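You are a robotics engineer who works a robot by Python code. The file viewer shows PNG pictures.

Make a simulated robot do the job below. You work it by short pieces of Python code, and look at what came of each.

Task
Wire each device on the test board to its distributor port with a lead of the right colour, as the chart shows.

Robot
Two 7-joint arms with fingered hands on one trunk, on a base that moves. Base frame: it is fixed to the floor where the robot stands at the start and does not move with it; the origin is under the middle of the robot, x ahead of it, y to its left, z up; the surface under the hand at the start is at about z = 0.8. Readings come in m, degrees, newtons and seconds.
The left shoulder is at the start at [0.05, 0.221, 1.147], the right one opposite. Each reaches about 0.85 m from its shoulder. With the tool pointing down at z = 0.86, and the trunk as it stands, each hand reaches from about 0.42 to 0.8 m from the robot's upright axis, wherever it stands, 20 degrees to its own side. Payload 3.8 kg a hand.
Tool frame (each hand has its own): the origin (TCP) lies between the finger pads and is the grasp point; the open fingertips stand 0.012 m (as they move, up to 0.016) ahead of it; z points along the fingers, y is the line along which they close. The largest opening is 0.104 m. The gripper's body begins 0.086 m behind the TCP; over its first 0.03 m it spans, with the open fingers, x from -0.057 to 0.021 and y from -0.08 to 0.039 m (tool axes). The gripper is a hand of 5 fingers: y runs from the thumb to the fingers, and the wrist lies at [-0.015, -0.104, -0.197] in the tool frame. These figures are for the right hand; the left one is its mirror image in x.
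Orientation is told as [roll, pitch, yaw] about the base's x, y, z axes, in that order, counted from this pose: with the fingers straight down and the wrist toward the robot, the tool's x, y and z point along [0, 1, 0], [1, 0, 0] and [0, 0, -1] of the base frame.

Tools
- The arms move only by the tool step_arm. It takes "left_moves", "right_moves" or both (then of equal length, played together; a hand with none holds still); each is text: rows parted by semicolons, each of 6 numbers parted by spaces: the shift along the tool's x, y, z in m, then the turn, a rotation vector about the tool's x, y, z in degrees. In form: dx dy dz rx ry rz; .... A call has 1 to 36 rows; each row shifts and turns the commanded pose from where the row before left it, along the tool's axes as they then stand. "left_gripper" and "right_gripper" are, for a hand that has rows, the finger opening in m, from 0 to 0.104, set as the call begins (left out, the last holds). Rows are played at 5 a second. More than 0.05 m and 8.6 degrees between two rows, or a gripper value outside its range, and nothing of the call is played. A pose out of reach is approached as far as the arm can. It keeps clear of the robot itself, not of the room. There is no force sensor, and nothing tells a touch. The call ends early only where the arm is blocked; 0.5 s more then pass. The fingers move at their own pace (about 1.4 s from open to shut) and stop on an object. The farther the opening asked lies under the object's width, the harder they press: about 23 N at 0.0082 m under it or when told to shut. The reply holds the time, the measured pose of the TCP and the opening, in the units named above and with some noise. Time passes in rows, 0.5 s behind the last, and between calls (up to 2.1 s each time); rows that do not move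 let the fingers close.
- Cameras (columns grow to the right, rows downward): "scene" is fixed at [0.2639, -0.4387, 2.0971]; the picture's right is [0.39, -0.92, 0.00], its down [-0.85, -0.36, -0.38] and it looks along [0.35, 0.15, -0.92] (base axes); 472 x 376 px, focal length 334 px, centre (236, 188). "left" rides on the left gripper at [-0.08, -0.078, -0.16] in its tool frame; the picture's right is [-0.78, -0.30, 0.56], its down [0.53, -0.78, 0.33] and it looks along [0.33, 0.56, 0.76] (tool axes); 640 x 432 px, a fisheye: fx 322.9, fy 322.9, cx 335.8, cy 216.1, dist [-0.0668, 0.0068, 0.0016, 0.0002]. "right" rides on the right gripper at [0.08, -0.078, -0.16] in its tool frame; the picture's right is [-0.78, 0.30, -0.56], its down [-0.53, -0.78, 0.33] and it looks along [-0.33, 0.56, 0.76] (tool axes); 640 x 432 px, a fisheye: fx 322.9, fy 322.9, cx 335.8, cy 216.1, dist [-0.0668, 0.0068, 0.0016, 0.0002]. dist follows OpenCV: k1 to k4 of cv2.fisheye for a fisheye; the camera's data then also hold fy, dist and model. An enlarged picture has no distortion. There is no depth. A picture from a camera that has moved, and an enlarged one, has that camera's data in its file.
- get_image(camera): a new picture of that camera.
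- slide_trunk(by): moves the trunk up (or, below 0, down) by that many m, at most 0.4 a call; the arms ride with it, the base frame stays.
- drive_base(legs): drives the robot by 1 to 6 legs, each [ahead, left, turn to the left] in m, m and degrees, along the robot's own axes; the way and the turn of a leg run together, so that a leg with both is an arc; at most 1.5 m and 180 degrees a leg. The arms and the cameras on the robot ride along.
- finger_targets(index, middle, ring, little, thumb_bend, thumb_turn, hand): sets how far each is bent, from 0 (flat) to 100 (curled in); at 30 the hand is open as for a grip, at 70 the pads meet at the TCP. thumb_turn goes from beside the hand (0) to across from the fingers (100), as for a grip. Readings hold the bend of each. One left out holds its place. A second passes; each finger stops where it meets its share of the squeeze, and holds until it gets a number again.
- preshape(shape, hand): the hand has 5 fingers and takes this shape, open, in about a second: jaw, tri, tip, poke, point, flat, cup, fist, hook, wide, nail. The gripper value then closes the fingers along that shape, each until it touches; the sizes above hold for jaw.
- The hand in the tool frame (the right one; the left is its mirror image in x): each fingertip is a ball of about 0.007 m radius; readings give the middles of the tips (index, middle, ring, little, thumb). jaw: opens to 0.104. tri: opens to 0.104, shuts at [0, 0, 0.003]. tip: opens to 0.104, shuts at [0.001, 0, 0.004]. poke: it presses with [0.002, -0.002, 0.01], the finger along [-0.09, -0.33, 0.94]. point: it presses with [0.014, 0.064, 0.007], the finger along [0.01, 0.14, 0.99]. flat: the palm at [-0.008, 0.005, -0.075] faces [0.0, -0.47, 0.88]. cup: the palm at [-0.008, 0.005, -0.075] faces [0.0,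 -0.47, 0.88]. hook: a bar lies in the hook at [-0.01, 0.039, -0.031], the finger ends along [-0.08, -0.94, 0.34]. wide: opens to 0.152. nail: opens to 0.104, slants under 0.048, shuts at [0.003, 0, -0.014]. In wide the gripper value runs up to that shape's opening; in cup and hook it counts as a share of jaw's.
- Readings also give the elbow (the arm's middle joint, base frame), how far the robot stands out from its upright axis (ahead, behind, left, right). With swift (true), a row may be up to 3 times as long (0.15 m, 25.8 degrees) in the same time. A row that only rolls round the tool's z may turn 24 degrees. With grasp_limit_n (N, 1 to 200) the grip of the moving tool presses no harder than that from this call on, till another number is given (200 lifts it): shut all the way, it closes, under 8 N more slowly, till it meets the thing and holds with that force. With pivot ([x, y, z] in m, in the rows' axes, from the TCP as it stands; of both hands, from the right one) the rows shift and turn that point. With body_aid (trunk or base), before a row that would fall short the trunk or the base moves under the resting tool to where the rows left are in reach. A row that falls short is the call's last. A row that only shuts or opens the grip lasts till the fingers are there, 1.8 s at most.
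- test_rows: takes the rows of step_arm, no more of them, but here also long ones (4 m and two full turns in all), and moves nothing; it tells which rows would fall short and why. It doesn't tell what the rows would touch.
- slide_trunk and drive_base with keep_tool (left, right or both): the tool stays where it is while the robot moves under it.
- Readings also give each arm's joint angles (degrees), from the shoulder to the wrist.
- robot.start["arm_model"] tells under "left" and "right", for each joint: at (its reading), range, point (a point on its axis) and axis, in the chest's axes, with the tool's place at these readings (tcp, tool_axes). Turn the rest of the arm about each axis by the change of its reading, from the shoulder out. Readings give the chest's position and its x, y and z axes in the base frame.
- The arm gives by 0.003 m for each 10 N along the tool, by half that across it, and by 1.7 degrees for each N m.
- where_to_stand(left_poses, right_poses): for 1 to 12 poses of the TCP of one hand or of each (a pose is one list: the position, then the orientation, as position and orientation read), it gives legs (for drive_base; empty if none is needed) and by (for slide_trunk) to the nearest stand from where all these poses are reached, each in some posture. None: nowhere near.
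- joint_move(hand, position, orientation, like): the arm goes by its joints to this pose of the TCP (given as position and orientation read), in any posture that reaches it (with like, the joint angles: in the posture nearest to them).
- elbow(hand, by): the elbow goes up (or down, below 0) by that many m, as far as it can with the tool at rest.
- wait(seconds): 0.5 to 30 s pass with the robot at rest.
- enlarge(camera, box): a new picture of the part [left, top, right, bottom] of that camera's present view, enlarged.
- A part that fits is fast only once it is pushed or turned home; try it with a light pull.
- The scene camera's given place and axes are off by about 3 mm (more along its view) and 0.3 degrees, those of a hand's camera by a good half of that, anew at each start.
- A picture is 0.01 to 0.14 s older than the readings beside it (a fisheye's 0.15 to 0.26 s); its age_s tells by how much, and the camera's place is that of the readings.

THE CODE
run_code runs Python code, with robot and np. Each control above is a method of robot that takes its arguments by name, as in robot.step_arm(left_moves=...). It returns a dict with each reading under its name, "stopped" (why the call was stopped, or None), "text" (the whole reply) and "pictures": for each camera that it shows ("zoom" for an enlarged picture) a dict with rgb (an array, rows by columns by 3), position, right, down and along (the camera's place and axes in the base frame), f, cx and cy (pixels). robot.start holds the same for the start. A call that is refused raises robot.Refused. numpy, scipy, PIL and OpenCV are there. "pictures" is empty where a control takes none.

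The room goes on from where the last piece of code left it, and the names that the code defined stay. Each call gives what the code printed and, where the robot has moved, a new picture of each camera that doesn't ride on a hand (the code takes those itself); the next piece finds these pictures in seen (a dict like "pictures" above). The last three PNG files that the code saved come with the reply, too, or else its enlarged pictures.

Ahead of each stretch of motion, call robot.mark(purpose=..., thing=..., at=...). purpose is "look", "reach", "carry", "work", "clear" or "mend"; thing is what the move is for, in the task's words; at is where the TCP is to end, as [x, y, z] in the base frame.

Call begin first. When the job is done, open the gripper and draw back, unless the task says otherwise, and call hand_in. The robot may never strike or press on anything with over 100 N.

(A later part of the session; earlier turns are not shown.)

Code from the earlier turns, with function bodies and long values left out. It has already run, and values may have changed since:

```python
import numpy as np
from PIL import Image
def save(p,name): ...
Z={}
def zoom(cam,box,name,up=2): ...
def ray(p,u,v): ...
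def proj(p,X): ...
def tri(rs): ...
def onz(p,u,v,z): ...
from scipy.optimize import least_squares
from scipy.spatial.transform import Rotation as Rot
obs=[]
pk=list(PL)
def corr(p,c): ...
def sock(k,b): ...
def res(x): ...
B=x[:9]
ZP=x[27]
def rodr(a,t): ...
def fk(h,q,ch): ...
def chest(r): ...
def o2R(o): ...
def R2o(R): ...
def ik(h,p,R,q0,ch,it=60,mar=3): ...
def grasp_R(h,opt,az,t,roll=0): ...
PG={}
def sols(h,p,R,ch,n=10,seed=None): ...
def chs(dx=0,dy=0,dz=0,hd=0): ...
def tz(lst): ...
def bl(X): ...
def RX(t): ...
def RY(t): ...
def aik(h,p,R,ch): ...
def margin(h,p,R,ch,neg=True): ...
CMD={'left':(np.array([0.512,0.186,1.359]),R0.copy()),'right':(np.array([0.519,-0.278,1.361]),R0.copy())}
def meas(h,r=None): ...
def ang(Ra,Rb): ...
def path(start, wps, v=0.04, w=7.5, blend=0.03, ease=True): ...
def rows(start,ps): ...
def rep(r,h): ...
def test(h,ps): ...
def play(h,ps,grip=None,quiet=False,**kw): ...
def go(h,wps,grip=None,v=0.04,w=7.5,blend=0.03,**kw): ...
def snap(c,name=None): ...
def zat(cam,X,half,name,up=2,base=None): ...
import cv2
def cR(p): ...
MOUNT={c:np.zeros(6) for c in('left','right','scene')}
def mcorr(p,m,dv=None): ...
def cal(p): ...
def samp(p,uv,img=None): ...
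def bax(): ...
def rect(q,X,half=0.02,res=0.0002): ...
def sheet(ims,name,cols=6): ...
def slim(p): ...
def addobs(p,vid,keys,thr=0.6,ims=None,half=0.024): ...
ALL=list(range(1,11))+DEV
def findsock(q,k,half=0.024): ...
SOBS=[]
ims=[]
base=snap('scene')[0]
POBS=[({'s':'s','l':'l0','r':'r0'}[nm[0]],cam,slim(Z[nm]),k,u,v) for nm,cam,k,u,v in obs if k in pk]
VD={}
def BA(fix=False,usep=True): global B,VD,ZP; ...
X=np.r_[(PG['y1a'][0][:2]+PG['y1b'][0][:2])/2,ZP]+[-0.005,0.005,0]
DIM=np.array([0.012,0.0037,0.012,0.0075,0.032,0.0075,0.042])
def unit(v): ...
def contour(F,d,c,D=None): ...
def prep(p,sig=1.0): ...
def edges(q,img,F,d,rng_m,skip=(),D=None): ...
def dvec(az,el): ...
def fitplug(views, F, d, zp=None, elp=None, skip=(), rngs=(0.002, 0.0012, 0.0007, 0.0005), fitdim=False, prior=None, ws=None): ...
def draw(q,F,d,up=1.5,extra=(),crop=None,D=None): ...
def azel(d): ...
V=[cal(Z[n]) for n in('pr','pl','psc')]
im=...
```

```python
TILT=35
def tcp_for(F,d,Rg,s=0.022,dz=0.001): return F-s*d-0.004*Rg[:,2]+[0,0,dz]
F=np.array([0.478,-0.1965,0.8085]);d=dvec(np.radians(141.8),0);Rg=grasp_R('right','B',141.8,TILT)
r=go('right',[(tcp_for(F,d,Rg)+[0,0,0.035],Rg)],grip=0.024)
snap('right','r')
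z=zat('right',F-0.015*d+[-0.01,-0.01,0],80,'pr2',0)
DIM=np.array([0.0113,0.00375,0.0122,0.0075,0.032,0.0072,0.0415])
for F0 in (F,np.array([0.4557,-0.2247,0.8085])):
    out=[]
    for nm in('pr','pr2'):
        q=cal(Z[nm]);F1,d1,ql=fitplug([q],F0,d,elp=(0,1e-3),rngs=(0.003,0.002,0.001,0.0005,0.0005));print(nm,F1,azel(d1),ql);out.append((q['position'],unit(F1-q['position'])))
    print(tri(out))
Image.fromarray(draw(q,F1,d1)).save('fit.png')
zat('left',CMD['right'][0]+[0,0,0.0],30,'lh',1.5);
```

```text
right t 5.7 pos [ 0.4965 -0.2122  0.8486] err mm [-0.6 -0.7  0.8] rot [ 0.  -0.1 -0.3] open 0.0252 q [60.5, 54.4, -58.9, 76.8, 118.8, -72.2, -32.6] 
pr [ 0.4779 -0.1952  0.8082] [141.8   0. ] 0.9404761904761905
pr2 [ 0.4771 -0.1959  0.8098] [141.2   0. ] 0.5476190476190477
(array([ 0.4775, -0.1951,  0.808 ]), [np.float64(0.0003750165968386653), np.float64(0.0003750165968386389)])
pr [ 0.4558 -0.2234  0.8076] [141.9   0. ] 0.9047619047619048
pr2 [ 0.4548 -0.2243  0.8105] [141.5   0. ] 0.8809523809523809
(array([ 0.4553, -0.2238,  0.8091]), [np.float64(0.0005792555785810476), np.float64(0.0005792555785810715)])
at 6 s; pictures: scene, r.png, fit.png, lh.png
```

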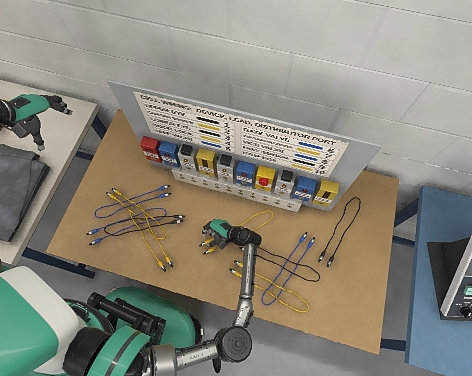

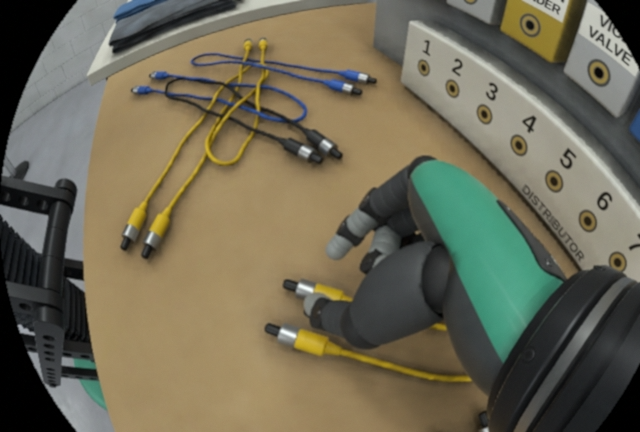

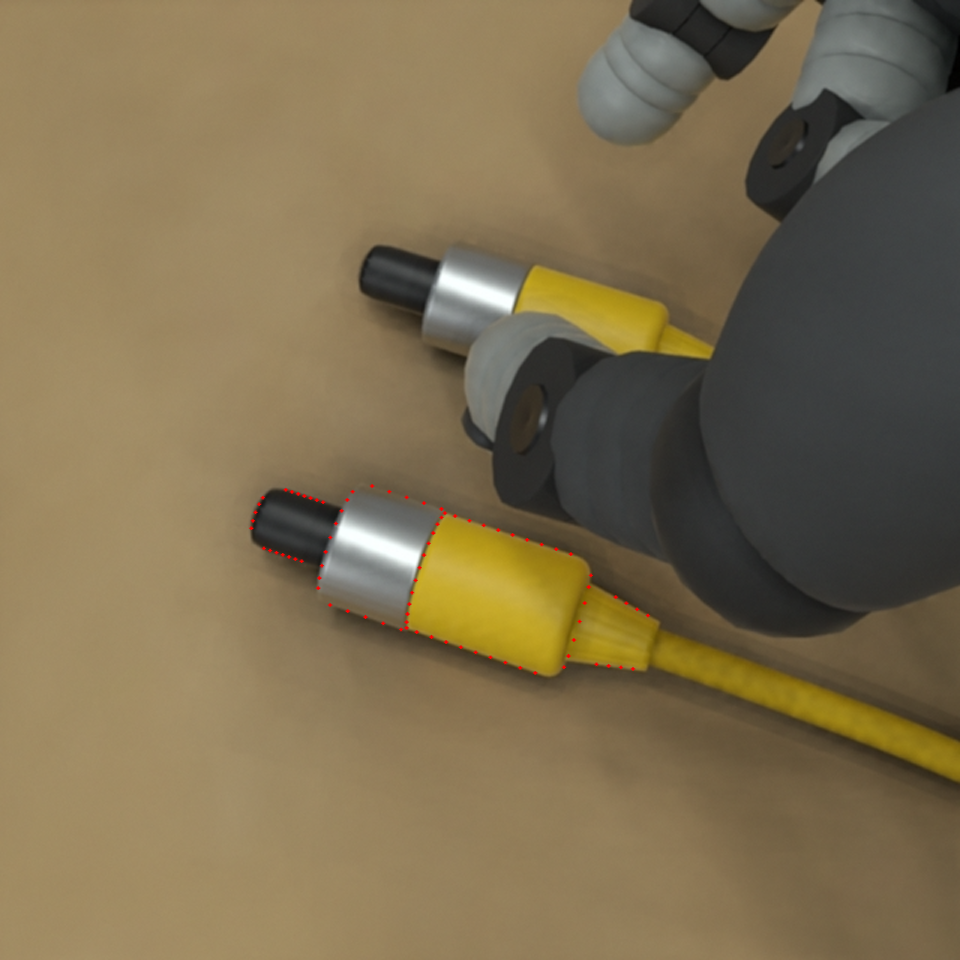

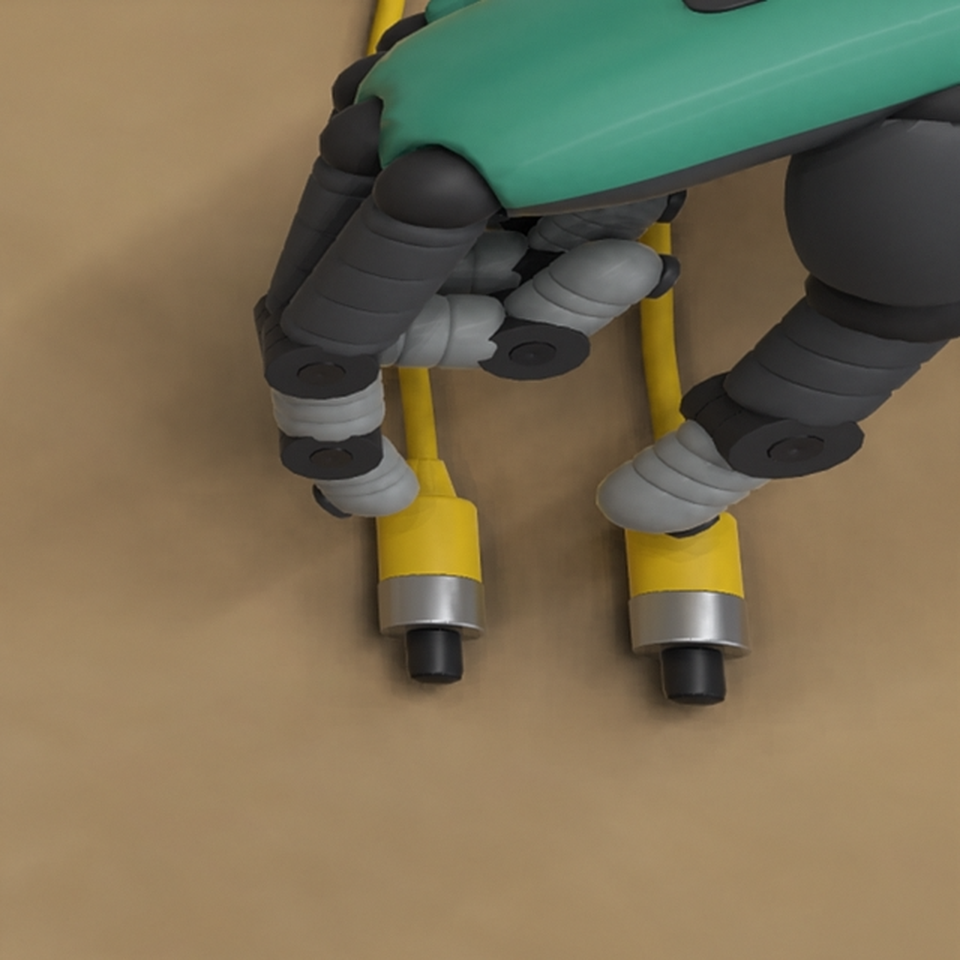

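```python
ims=[];base=snap('right')[0]
for k in[2,4,6,'SENDER','VICE']: addobs(zat('right',sock(k,B),55,'t',0,base),'r2',ALL,0.93,ims=ims)
print(len(ims));ZP=0.8085;POBS_all=POBS;BA(True,False);ZP=0.8085
print({k:v*1e3 for k,v in VD.items()})
for F0 in (F,np.array([0.4557,-0.2247,0.8085])):
    out=[]
    for nm in('pr','pr2','pl','psc'):
        q=cal(Z[nm]);F1,d1,ql=fitplug([q],F0,d,elp=(0,1e-3),rngs=(0.003,0.002,0.001,0.0005,0.0005));print(nm,F1,azel(d1),ql);out.append((q['position'],unit(F1-q['position'])))
    print(tri(out))
```

```text
17
cost 48.7 413 B [ 0.7165 -0.2337  0.1224  0.9672  0.8522  0.072   0.05    0.      0.    ] ZP 0.8085 
sd [0.0011 0.001  0.0021 0.0015 0.0015 0.     0.     0.     0.    ] 0.05
[[ 0.2893  0.8234 -3.7548  1.3847  1.7637  0.6575]
 [-0.2846 -0.0095  1.574  -0.1682  2.2029  0.8382]
 [ 0.055  -1.1393 -7.9208  0.8231 -5.4451 -0.9709]]
{'l0': array([-0.2518, -0.0555,  0.1276, -0.3839,  0.0156, -0.5519]), 'r0': array([ 0.0167,  0.1533, -0.3498,  1.2511, -0.1701,  0.9663]), 'r1': array([ 0.1415, -0.3151,  0.4034, -0.8031, -0.8911, -2.4586]), 'r2': array([ 0.085 ,  0.2057, -0.3677, -0.5769,  0.1241,  0.2994])}
pr [ 0.4781 -0.1954  0.8079] [141.8   0. ] 0.9404761904761905
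pr2 [ 0.4773 -0.1959  0.8093] [141.3   0. ] 0.5595238095238095
pl [ 0.4781 -0.1976  0.806 ] [141.9   0. ] 0.9166666666666666
psc [ 0.4792 -0.1941  0.7985] [141.4   0. ] 0.8095238095238095
(array([ 0.4776, -0.196 ,  0.8096]), [np.float64(0.000442922009613496), np.float64(0.00037212917361217527), np.float64(0.0002518140032628805), np.float64(0.00031427678595460814)])
pr [ 0.456  -0.2236  0.8073] [141.9   0. ] 0.9047619047619048
pr2 [ 0.455  -0.2244  0.8101] [141.5   0. ] 0.8928571428571429
pl [ 0.4557 -0.2257  0.8063] [141.9  -0. ] 0.8809523809523809
psc [ 0.4572 -0.222   0.7957] [141.4   0. ] 0.8452380952380952
(array([ 0.4554, -0.2242,  0.8095]), [np.float64(0.0006428546835889565), np.float64(0.000468797085935229), np.float64(0.00020123512037783953), np.float64(0.00034885941185016565)])
at 6 s; pictures: 071_zoom.png, 072_zoom.png, 073_zoom.png
```

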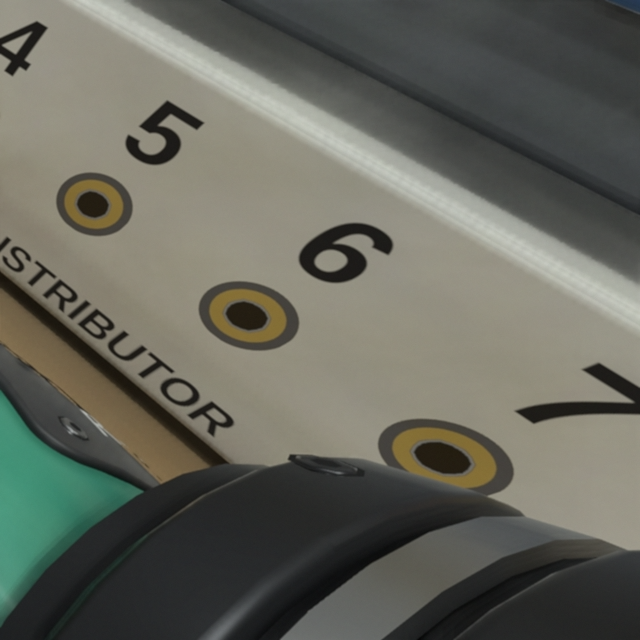

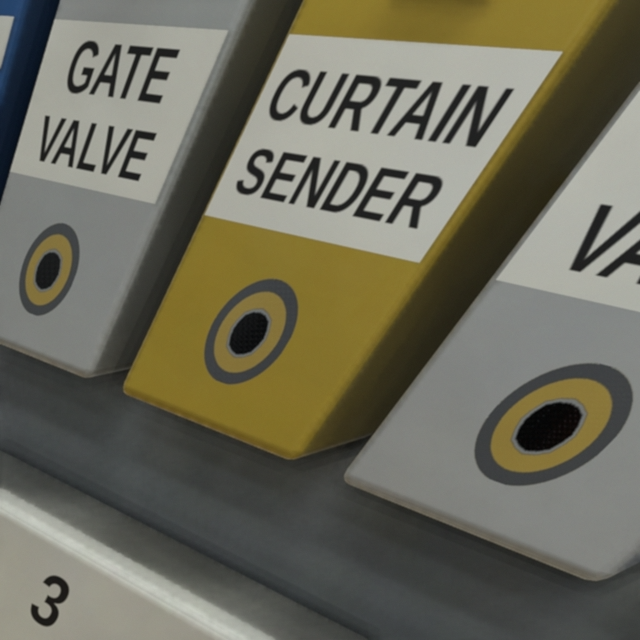

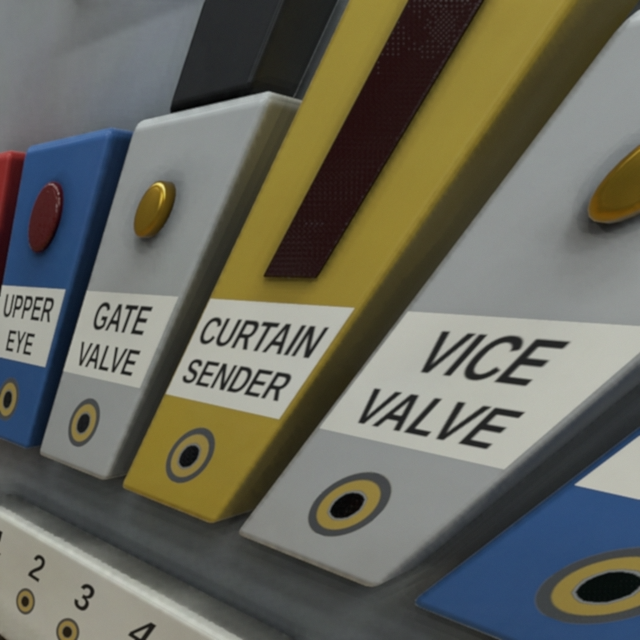

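```python
ZP=0.8095
F=np.array([0.4553,-0.2242,ZP]);d=dvec(np.radians(141.7),0)
pg=tcp_for(F,d,Rg,dz=0.0003)-0.0015*Rg[:,1]
robot.mark(purpose='reach',thing='yellow lead',at=pg.tolist())
r=go('right',[(pg+[0,0,0.024],Rg),(pg,Rg)],v=0.016,blend=0.008);print(r['right_fingertips'])
z=zat('right',F-0.015*d,65,'g0',0);q=cal(z);F1,d1,ql=fitplug([q],F,d,zp=(ZP,0.001),elp=(0,1e-3));print(F1,azel(d1),ql)
Image.fromarray(draw(q,F1,d1)).save('fit.png');zat('left',F,25,'lh',1.5);
```

```text
right t 7.1 pos [ 0.4728 -0.2415  0.8143] err mm [-0.6 -1.1  1.2] rot [ 0.2 -0.  -0.2] open 0.0252 q [54.5, 58.0, -57.7, 77.2, 120.7, -71.1, -38.7] 
[[0.0002, 0.0193, 0.0037], [-0.0093, -0.0033, -0.0469], [-0.0246, -0.0071, -0.0559], [-0.0369, -0.0081, -0.0618], [0.0004, -0.0199, 0.0035]]
[ 0.4555 -0.2257  0.8074] [141.2   0. ] 0.8333333333333334
at 7 s; pictures: scene, fit.png, lh.png
```

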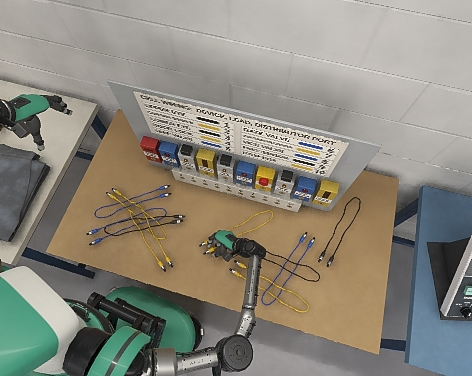

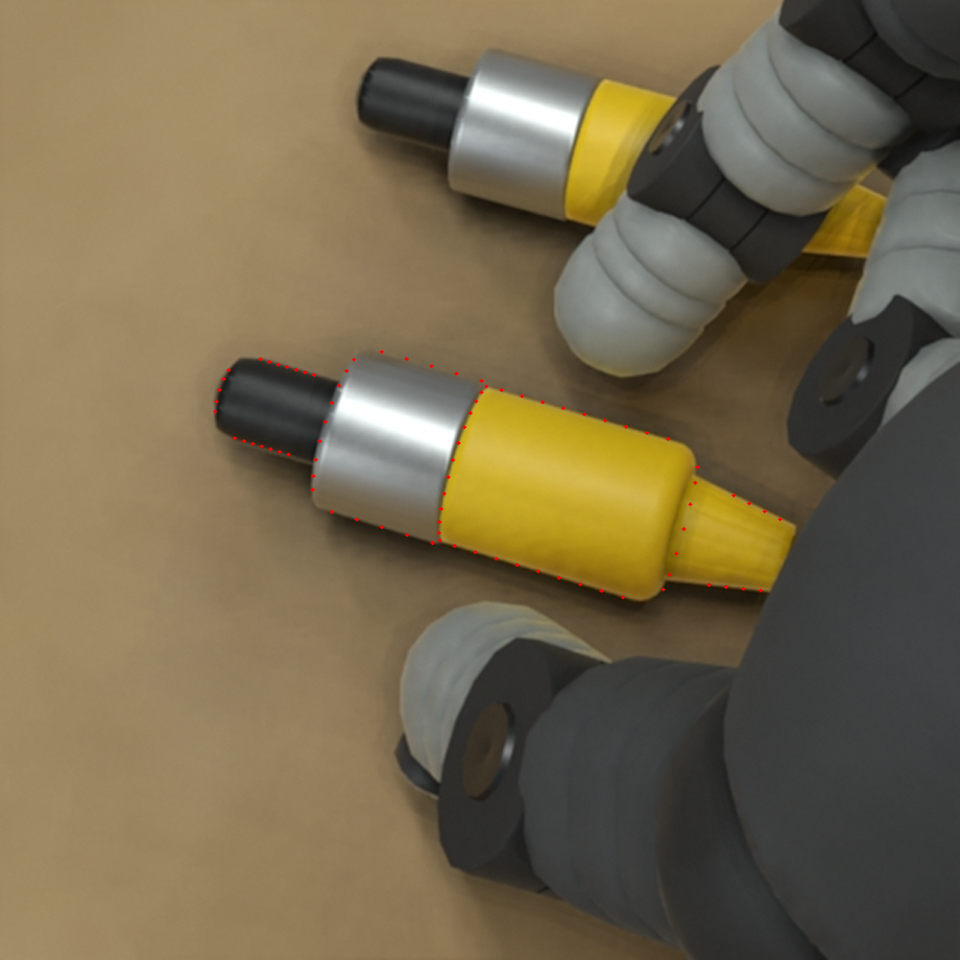

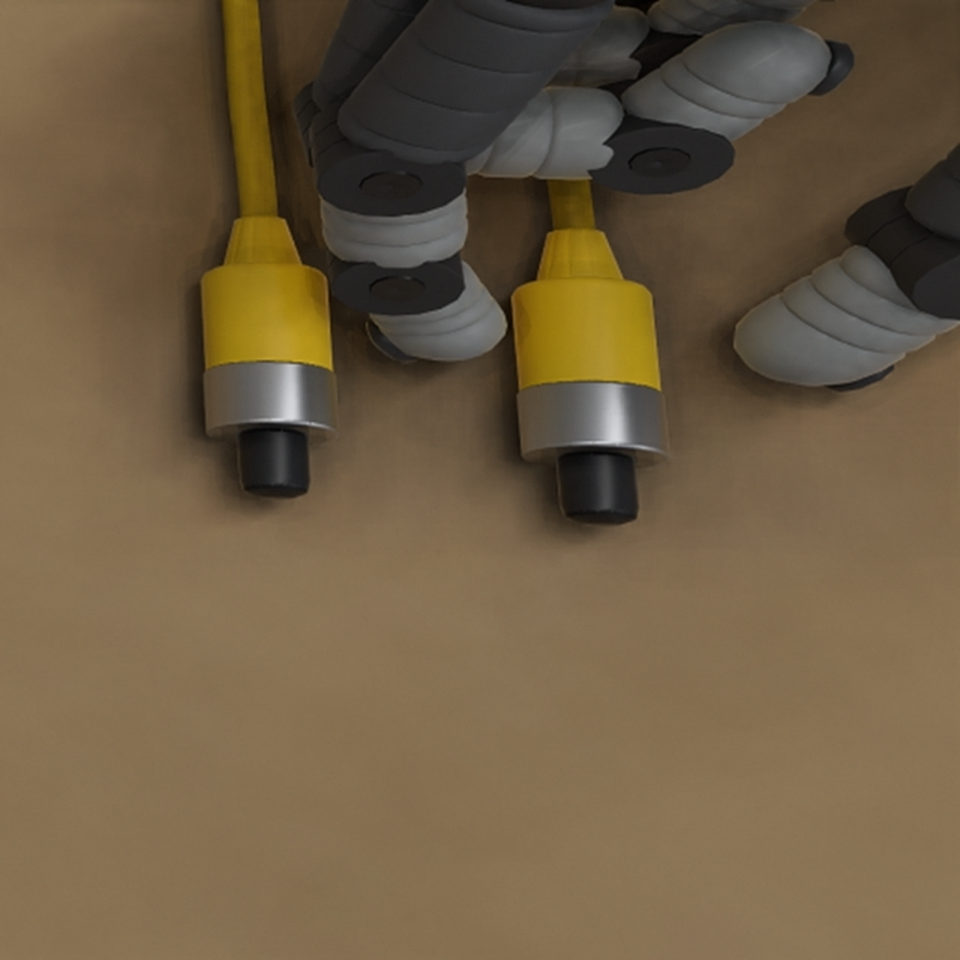

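```python
r=play('right',[(pg+0.002*Rg[:,1]+[0,0,-0.001],Rg)]*4,grip=0.0);print(r['right_fingertips'],r['right_bend'])
z=zat('right',F-0.015*d,65,'g1',0);q=cal(z);F1,d1,ql=fitplug([q],F,d,zp=(ZP,0.002),elp=(0,0.1));print(F1,azel(d1),ql)
Image.fromarray(draw(q,F1,d1)).save('fit.png');z2=zat('left',F,25,'lh',1.5);
F2,d2,ql=fitplug([q,cal(z2)],F1,d1);print(F2,azel(d2),ql)
```

```text
right t 8.4 pos [ 0.4754 -0.2393  0.8124] err mm [ 0.7 -0.4  0.3] rot [ 0.1 -0.1 -0.2] open 0.0108 q [54.7, 57.6, -57.7, 76.9, 120.5, -71.1, -38.6] 
[[0.001, 0.0101, 0.0037], [-0.01, -0.0039, -0.0498], [-0.0247, -0.0073, -0.0575], [-0.0364, -0.008, -0.0648], [0.0005, -0.01, 0.0023]] [67.0, 95.0, 97.0, 98.0, 67.0, 100.0]
[ 0.4563 -0.2252  0.8095] [142.5   0.9] 0.6785714285714286
[ 0.4562 -0.2245  0.8082] [142.7   1.8] 0.49404761904761907
at 8 s; pictures: scene, fit.png, lh.png
```

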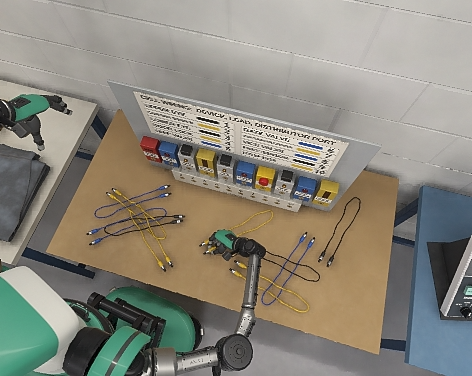

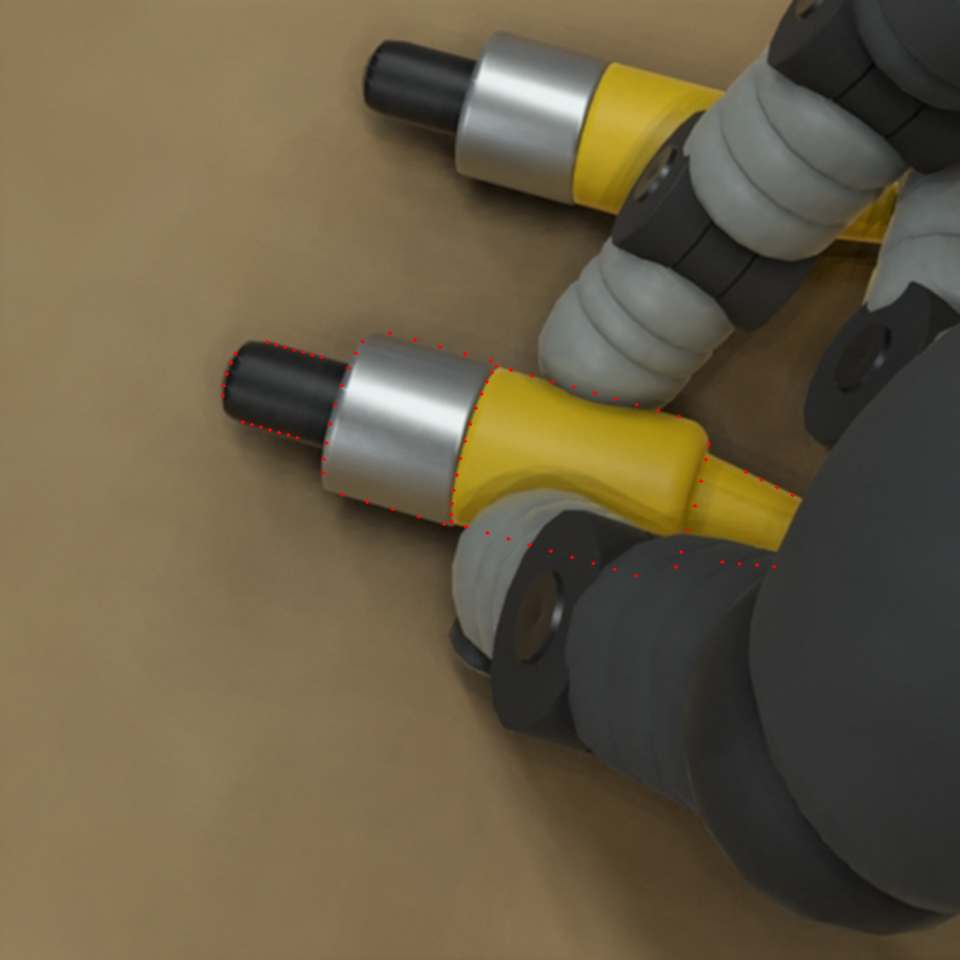

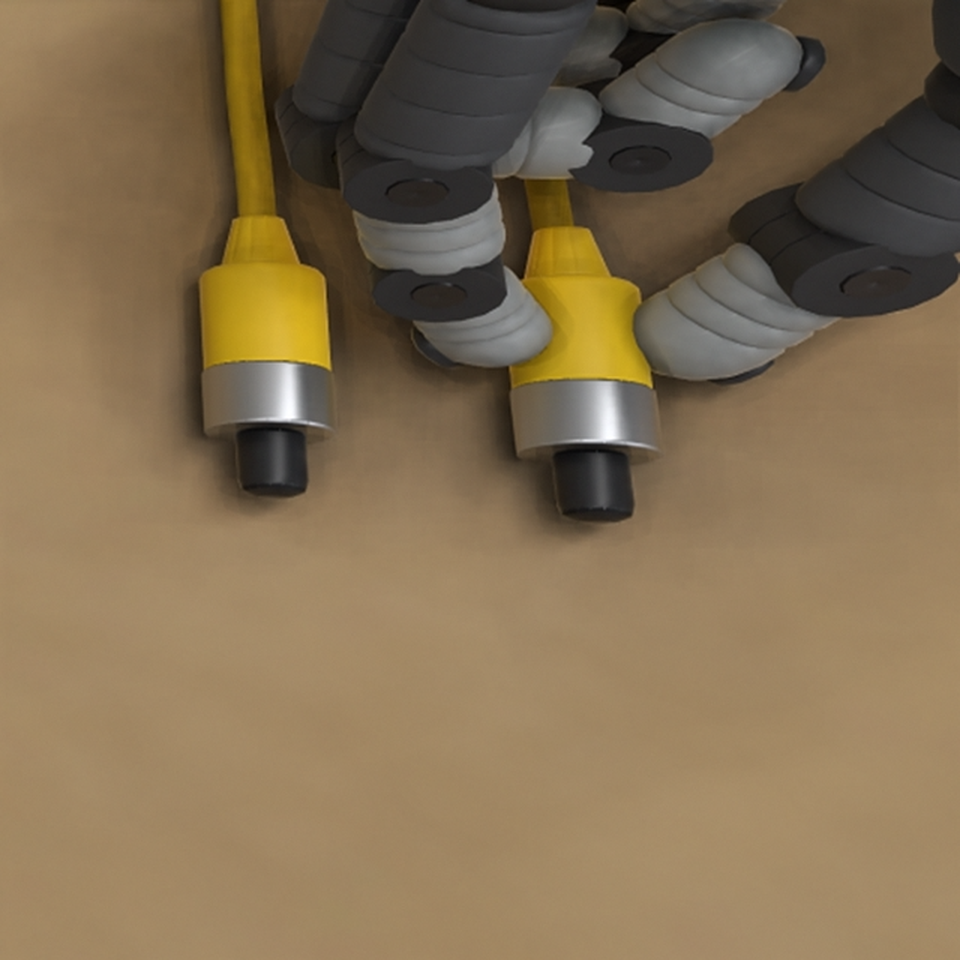

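```python
INH={}
def set_inhand(h,F,d):
    p,R=meas(h);INH[h]=(R.T@(F-p),R.T@d)
def plug_now(h):
    p,R=meas(h);return p+R@INH[h][0],R@INH[h][1]
def align(a,b):
    ax=np.cross(a,b);s=np.linalg.norm(ax);return np.eye(3) if s<1e-9 else rodr(ax/s,np.arctan2(s,a@b))
def pose_at(h,k,gap,roll=0,off=(0,0)):
    # gap: ring front to socket face
    n,t=bax();sg=1 if h=='right' else -1;R=grasp_R(h,'B',np.degrees(B[2]),TILT,sg*roll);R=align(R@INH[h][1],n)@R
    return sock(k,B)-gap*n+off[0]*t+[0,0,off[1]]-R@INH[h][0],R
set_inhand('right',np.array([0.4563,-0.2250,0.809]),dvec(np.radians(142.6),np.radians(1)));print(INH)
pe,Re=pose_at('right',7,0.022,10);n,t=bax()
p0,Ra=CMD['right']
mid=(np.array([0.56,-0.27,0.89]),grasp_R('right','B',70,TILT,5))
ps=path(CMD['right'],[(p0+[0,0,0.05],Ra),mid,(pe-0.04*n+[0,0,0.005],Re),(pe,Re)],v=0.03,blend=0.025)
print(len(ps),test('right',ps)['text'])
```

```text
{'right': (array([ 0.0176, -0.0007,  0.0165]), array([ 0.8289, -0.0174,  0.5591]))}
22 every row is in reach
right fingertips at the last pose, as now bent (base frame): [[0.684, -0.325, 0.853], [0.646, -0.321, 0.893], [0.628, -0.319, 0.891], [0.615, -0.32, 0.891], [0.681, -0.305, 0.857]]
at 8 s; pictures: scene
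```

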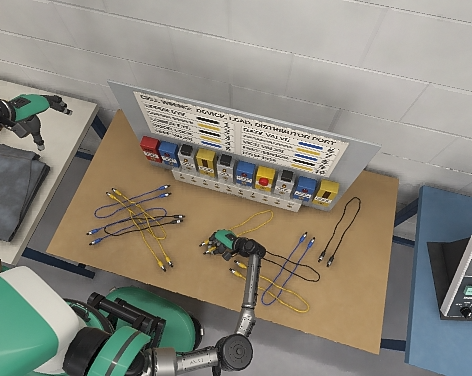

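```python
robot.mark(purpose='carry',thing='yellow lead to port 7',at=pe.tolist())
r=play('right',ps)
snap('right','r')
Fp,dp=plug_now('right');X=sock(7,B)
z=zat('right',Fp,70,'i1',0);q=cal(z);F1,d1,ql=fitplug([q],Fp,dp,skip=(5,7),prior=lambda F_,d_:[(F_-Fp)@unit(Fp-q['position'])/0.002]);print(bl(Fp),azel(dp),bl(F1),azel(d1),ql)
Y,sc,_=findsock(q,7);print((Y-X)*1e3,sc)
Image.fromarray(draw(q,F1,d1,extra=[X])).save('fit.png');zat('scene',Fp,20,'i2',2);
```

```text
right t 13.3 pos [ 0.6819 -0.3157  0.857 ] err mm [ 1.6 -1.1  1.1] rot [0.3 0.2 0.1] open 0.0 q [67.0, 42.6, -62.7, 79.3, 28.1, -78.8, 133.0] 
[-0.0185 -0.0776  0.8532] [ 7.1 -0.1] [-0.018  -0.0774  0.8533] [4.4 4.8] 0.023809523809523808
[-0.1044  0.849   0.324 ] 0.9768723
at 13 s; pictures: scene, r.png, fit.png, i2.png
```

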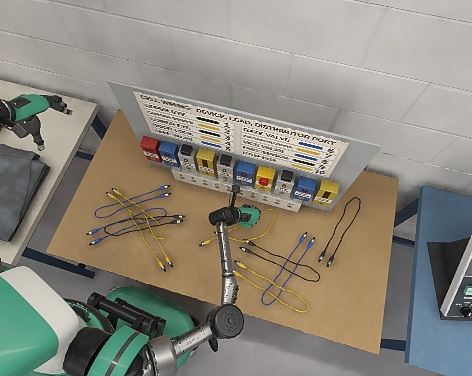

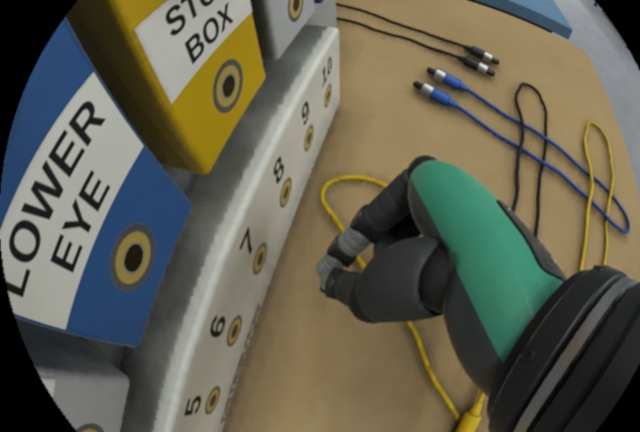

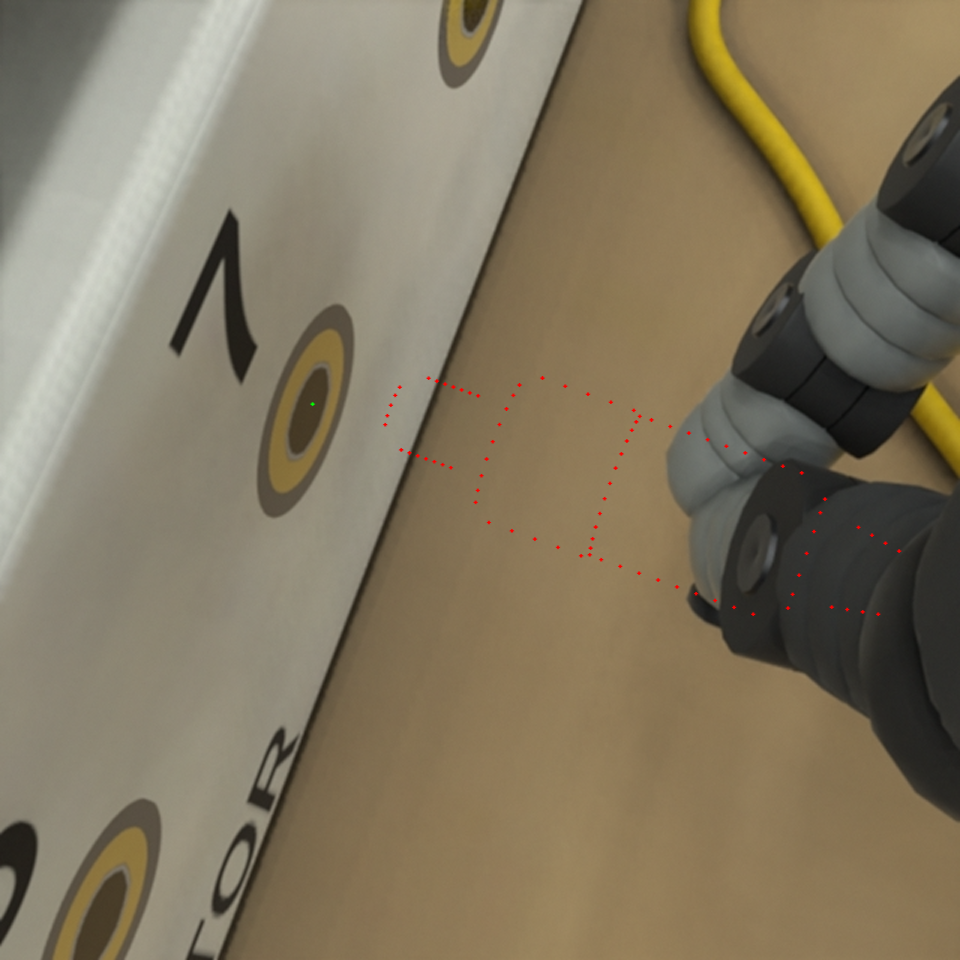

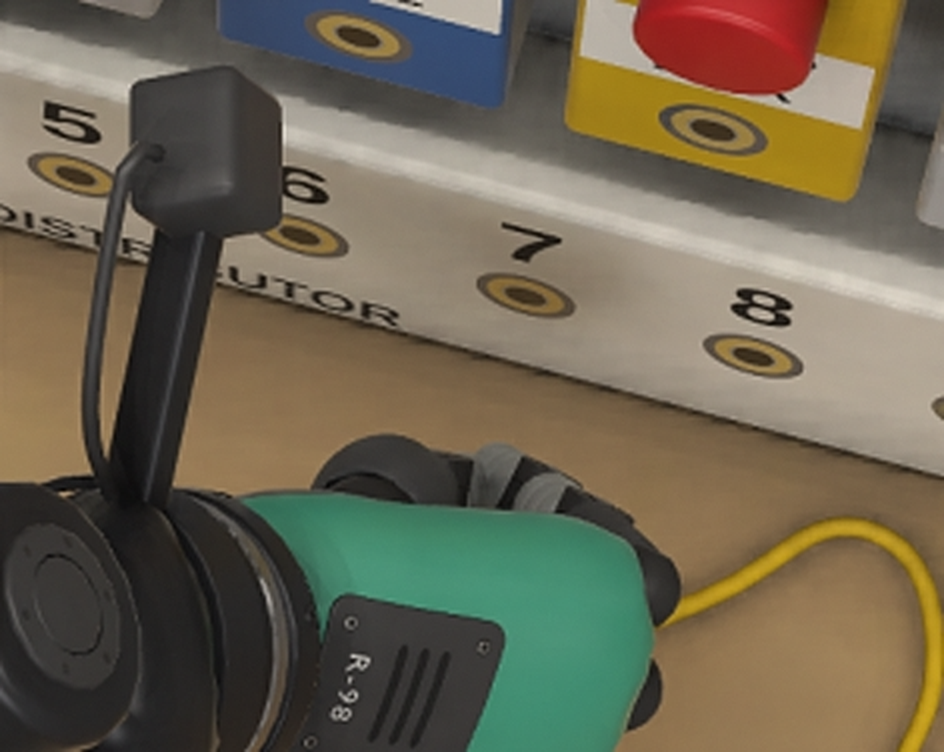

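```python
print(r['text'])
zoom('scene',[170,190,310,300],'a',2.5);zat('left',[0.52,-0.27,0.81],70,'b',1.5);
```

```text
clock: 13.3
left_position: [0.5118, 0.1852, 1.3595]
left_orientation: [0.0, 0.1, 0.0]
left_opening: 0.1033
left_shape: jaw
left_bend: [30.0, 30.0, 30.0, 30.0, 30.0, 97.0]
left_fingertips: [[-0.0057, 0.0585, 0.0033], [0.0112, 0.0594, 0.0037], [0.0274, 0.0603, 0.001], [0.0426, 0.0573, -0.0192], [0.0006, -0.0586, 0.0021]]
left_joint angles: [127.6, 29.6, -56.2, 69.4, 71.9, -115.2, 33.8]
left_elbow: [0.2732, 0.3445, 1.2932]
right_position: [0.6819, -0.3157, 0.857]
right_orientation: [33.7, 10.3, -83.9]
right_opening: 0.0
right_shape: tip
right_bend: [70.0, 100.0, 100.0, 100.0, 70.0, 100.0]
right_fingertips: [[0.002, 0.0046, 0.0039], [-0.008, -0.0022, -0.059], [-0.0254, -0.0044, -0.0649], [-0.0371, -0.0044, -0.0712], [-0.0028, -0.0028, 0.0021]]
right_joint angles: [67.0, 42.6, -62.7, 79.3, 28.1, -78.8, 133.0]
right_elbow: [0.2578, -0.3973, 1.036]
right joints allow a turn about the tool's z of: [80.0, -190.0]
trunk travel left (down, up): [-0.225, 0.231]
robot x, y, heading: [-0.002, -0.0014, -0.2]
stands out: [0.695, 0.316, 0.423, 0.476]
chest position: [0.0117, 0.0004, 1.1517]
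chest axes: [[0.99, 0.0, -0.1413], [0.0001, 1.0, 0.0001], [0.1413, -0.0001, 0.99]]
a {'position': array([ 0.2639, -0.4387,  2.0971]), 'right': array([ 0.3906, -0.9206,  0.    ]), 'down': array([-0.8515, -0.3613, -0.3801]), 'along': array([ 0.3499,  0.1485, -0.9249]), 'f': np.float64(1126.7), 'cx': np.float64(222.5), 'cy': np.float64(-4.2), 'age_s': np.float64(0.037)} (376, 472, 3)
at 13 s; pictures: a.png, b.png
```

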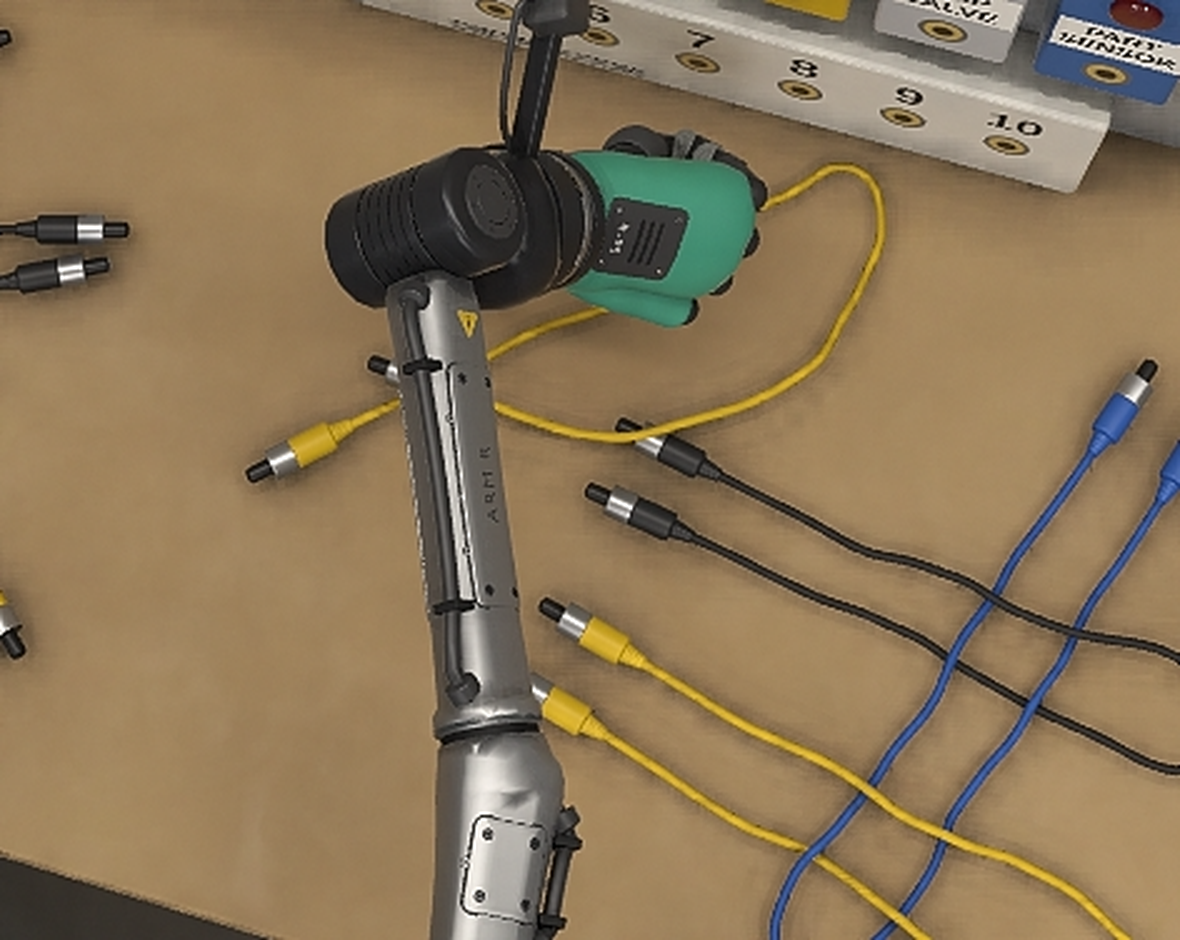

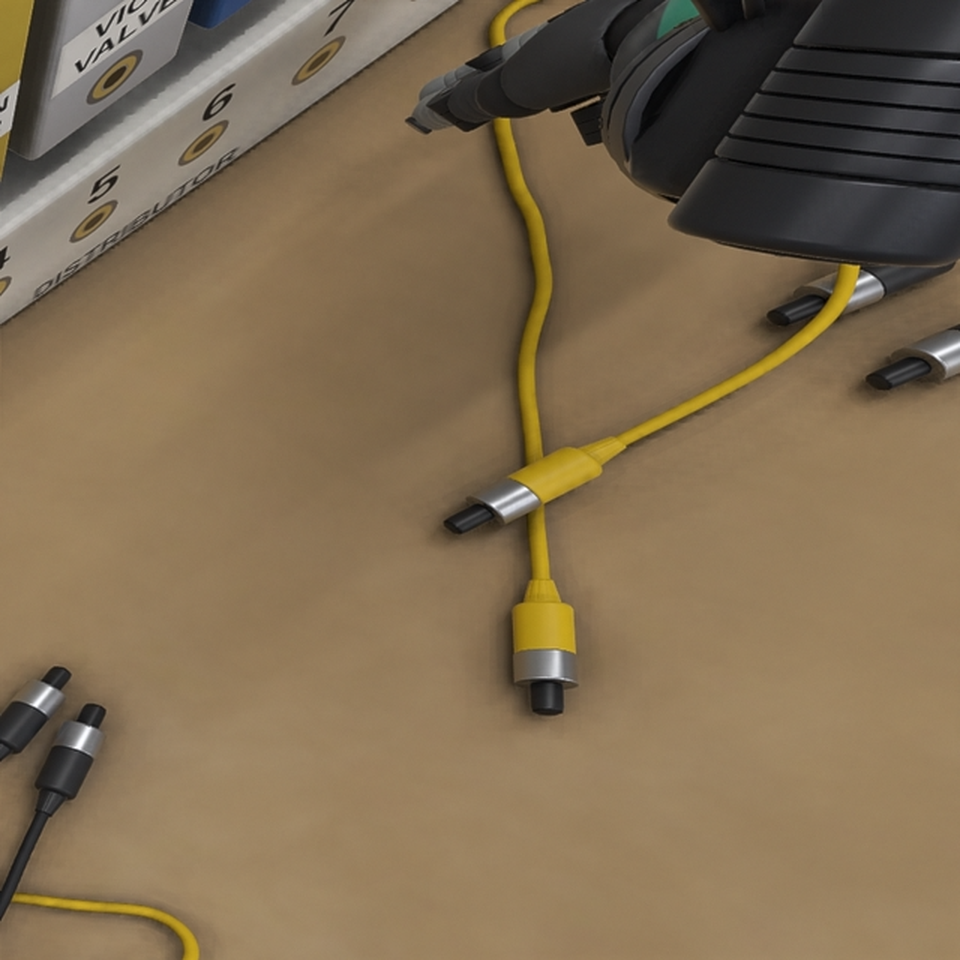

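```python
DIM=np.array([0.0113,0.00375,0.0122,0.0074,0.0316,0.0071,0.0412])
def escore(q,F,d):
    P,T,G=contour(F,d,q['position']);uv=proj(q,P);tv=proj(q,P+T*1e-4)-uv;tv/=np.linalg.norm(tv,axis=1)[:,None];n=np.c_[-tv[:,1],tv[:,0]]
    return uv,n,G
def search(q,F,d,rad=0.012,daz=12):
    # coarse search in the picture, on the level plane through F
    sc=np.linalg.norm(proj(q,F+0.001*d)-proj(q,F));img=cv2.GaussianBlur(np.sqrt(q['rgb'].astype(np.float32)+4)*16,(0,0),max(1,0.4*sc));best=(-1,)
    g=np.arange(-rad,rad+1e-6,0.001);dx,dy=[a.ravel() for a in np.meshgrid(g,g)];sh=np.c_[dx,dy,0*dx];duv=proj(q,F+sh)-proj(q,F);az0=np.arctan2(d[1],d[0]);el=np.arcsin(d[2])
    for a in np.radians(np.arange(-daz,daz+.1,3)):
        dd=dvec(az0+a,el);F_=F-0.015*d+0.015*dd;uv,n,G=escore(q,F_,dd);L=uv[None]+duv[:,None];e=max(1,0.4*sc)
        s=np.minimum(np.linalg.norm(samp(q,L+e*n,img)-samp(q,L-e*n,img),axis=2),45).mean(1);i=s.argmax()
        if s[i]>best[0]:best=(s[i],F_+sh[i],dd)
    return best[1],best[2]
def locate(cam,F,az,half=None,rad=0.012,daz=12,z=None,name='t',elsd=0.02,show=False):
    F=np.r_[F[:2],ZP if z is None else z];d=dvec(np.radians(az),0);base=snap(cam)[0];C=F-0.015*d
    half=half or max(12,np.max([np.abs(proj(base,C+0.05*v)-proj(base,C)).max() for v in(np.array([1.,0,0]),np.array([0,1.,0]))]))
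    q=cal(zat(cam,C,half,name,0,base));F,d=search(q,F,d,rad,daz);F,d,ql=fitplug([q],F,d,zp=(F[2],0.0003),elp=(0,elsd),rngs=(0.0015,0.001,0.0006,0.0006))
    im=draw(q,F,d,640/q['rgb'].shape[1]);print(cam,'F',F,azel(d),'ql %.2f'%ql)
    if show:Image.fromarray(im).save(show+'.png')
    return F,d,ql,im,q
def px(nm,u,v,s,z=None):
    p=Z[nm];p.setdefault('cam','scene');return onz(cal(p),u/s,v/s,ZP if z is None else z)
F0=px('a',1140,380,2.5);o1=locate('right',F0,-11);o2=locate('scene',F0,-11);o3=locate('left',F0,-11);sheet([o1[3],o2[3],o3[3]],'fit',3)
print(tri([(o[4]['position'],unit(o[0]-o[4]['position'])) for o in(o1,o2,o3)]))
ims=[];base=snap('right')[0]
for k in[5,7,9,'LOWER','STOP','GRIP']: addobs(zat('right',sock(k,B),60,'t',0,base),'r3',ALL,0.93,ims=ims,half=0.014)
print(len(ims));BA(True,False)
```

```text
right F [ 0.6745 -0.5555  0.8099] [-12.9   1. ] ql 0.71
scene F [ 0.6743 -0.5547  0.8095] [-13.    0.9] ql 0.87
left F [ 0.6741 -0.5545  0.8096] [-13.7   0.5] ql 0.46
(array([ 0.6742, -0.5546,  0.81  ]), [np.float64(0.0004719915219847881), np.float64(7.21209913284234e-05), np.float64(0.00044763426849982055)])
7
cost 50.2 440 B [ 0.7168 -0.2331  0.1225  0.9672  0.8522  0.072   0.05    0.      0.    ] ZP 0.8095 
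sd [0.0005 0.0006 0.002  0.0014 0.0014 0.     0.     0.     0.    ] 0.05
[[-0.1146  0.902  -3.5572  1.2889  1.6819  0.6032]
 [-0.3323 -0.7206  1.8069 -1.1462  1.9767  1.3339]
 [-0.2252 -1.5607 -7.779   0.8169 -5.5536 -1.0914]]
at 13 s; pictures: fit.png
```

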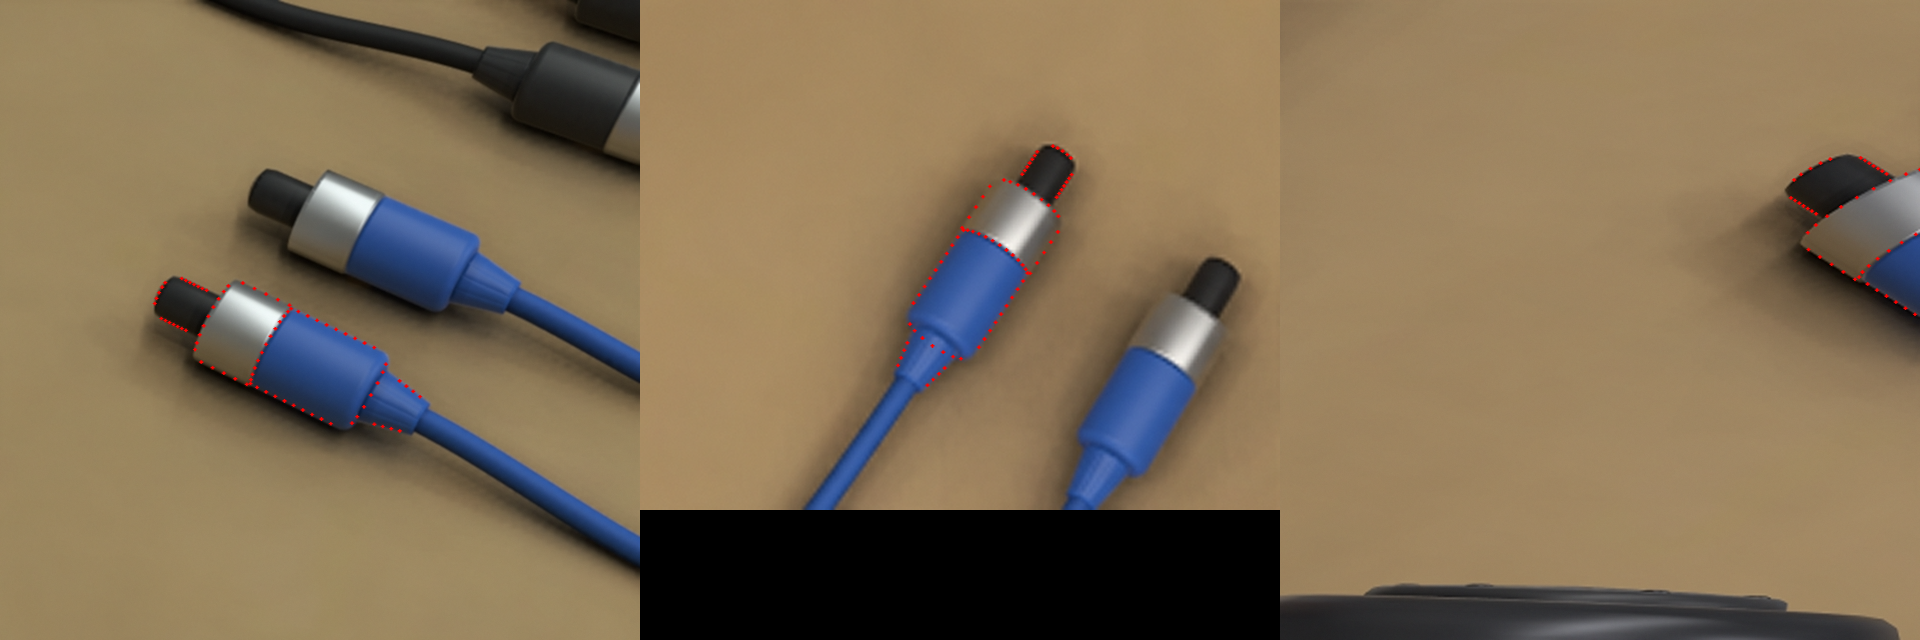

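```python
F=np.array([0.6744,-0.5548,ZP]);az=-13;d=dvec(np.radians(az),0);Rg=grasp_R('right','B',az,TILT)
pg=tcp_for(F,d,Rg,dz=-0.0025)-0.0005*Rg[:,1]
robot.mark(purpose='reach',thing='blue lead',at=pg.tolist())
p0,Ra=CMD['right']
ps=path(CMD['right'],[(p0-0.03*n+[0,-0.03,0.02],Ra),(pg+[0,0,0.06],Rg),(pg+[0,0,0.02],Rg)],v=0.04,blend=0.02);ps+=path(ps[-1],[(pg,Rg)],v=0.008)
print(test('right',ps)['text'])
r=play('right',ps,grip=0.025);print(r['right_fingertips'])
def inhand_pic(h,name,up=0):
    p,R=meas(h);return cal(zat(h,p+R@np.array([0.012 if h=='right' else -0.012,0,0.012]),62,name,up))
q=inhand_pic('right','g0');F1,d1,ql=fitplug([q],F,d,zp=(ZP,0.003),elp=(0,1e-3));print(F1,azel(d1),ql);p,R=meas('right');print(R.T@(F1-0.022*d1-p))
Image.fromarray(draw(q,F1,d1)).save('fit.png');zat('left',F-0.02*d,16,'lh',1.5);
```

```text
every row is in reach
right fingertips at the last pose, as now bent (base frame): [[0.654, -0.555, 0.809], [0.612, -0.538, 0.855], [0.596, -0.531, 0.85], [0.583, -0.528, 0.848], [0.65, -0.547, 0.807]]
right t 16.3 pos [ 0.6505 -0.5488  0.8134] err mm [-0.3  0.   3.1] rot [ 0.2 -0.   0.1] open 0.0245 q [63.3, 49.4, -62.0, 59.2, 20.8, -69.1, 135.8] 
[[0.0012, 0.0206, 0.0046], [-0.0097, -0.004, -0.0477], [-0.0251, -0.0074, -0.055], [-0.0367, -0.01, -0.0623], [0.0012, -0.0195, 0.0032]]
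[ 0.6727 -0.5543  0.8117] [-13.7  -0. ] 0.42857142857142855
[-0.0003  0.0001  0.0019]
at 16 s; pictures: scene, fit.png, lh.png
```

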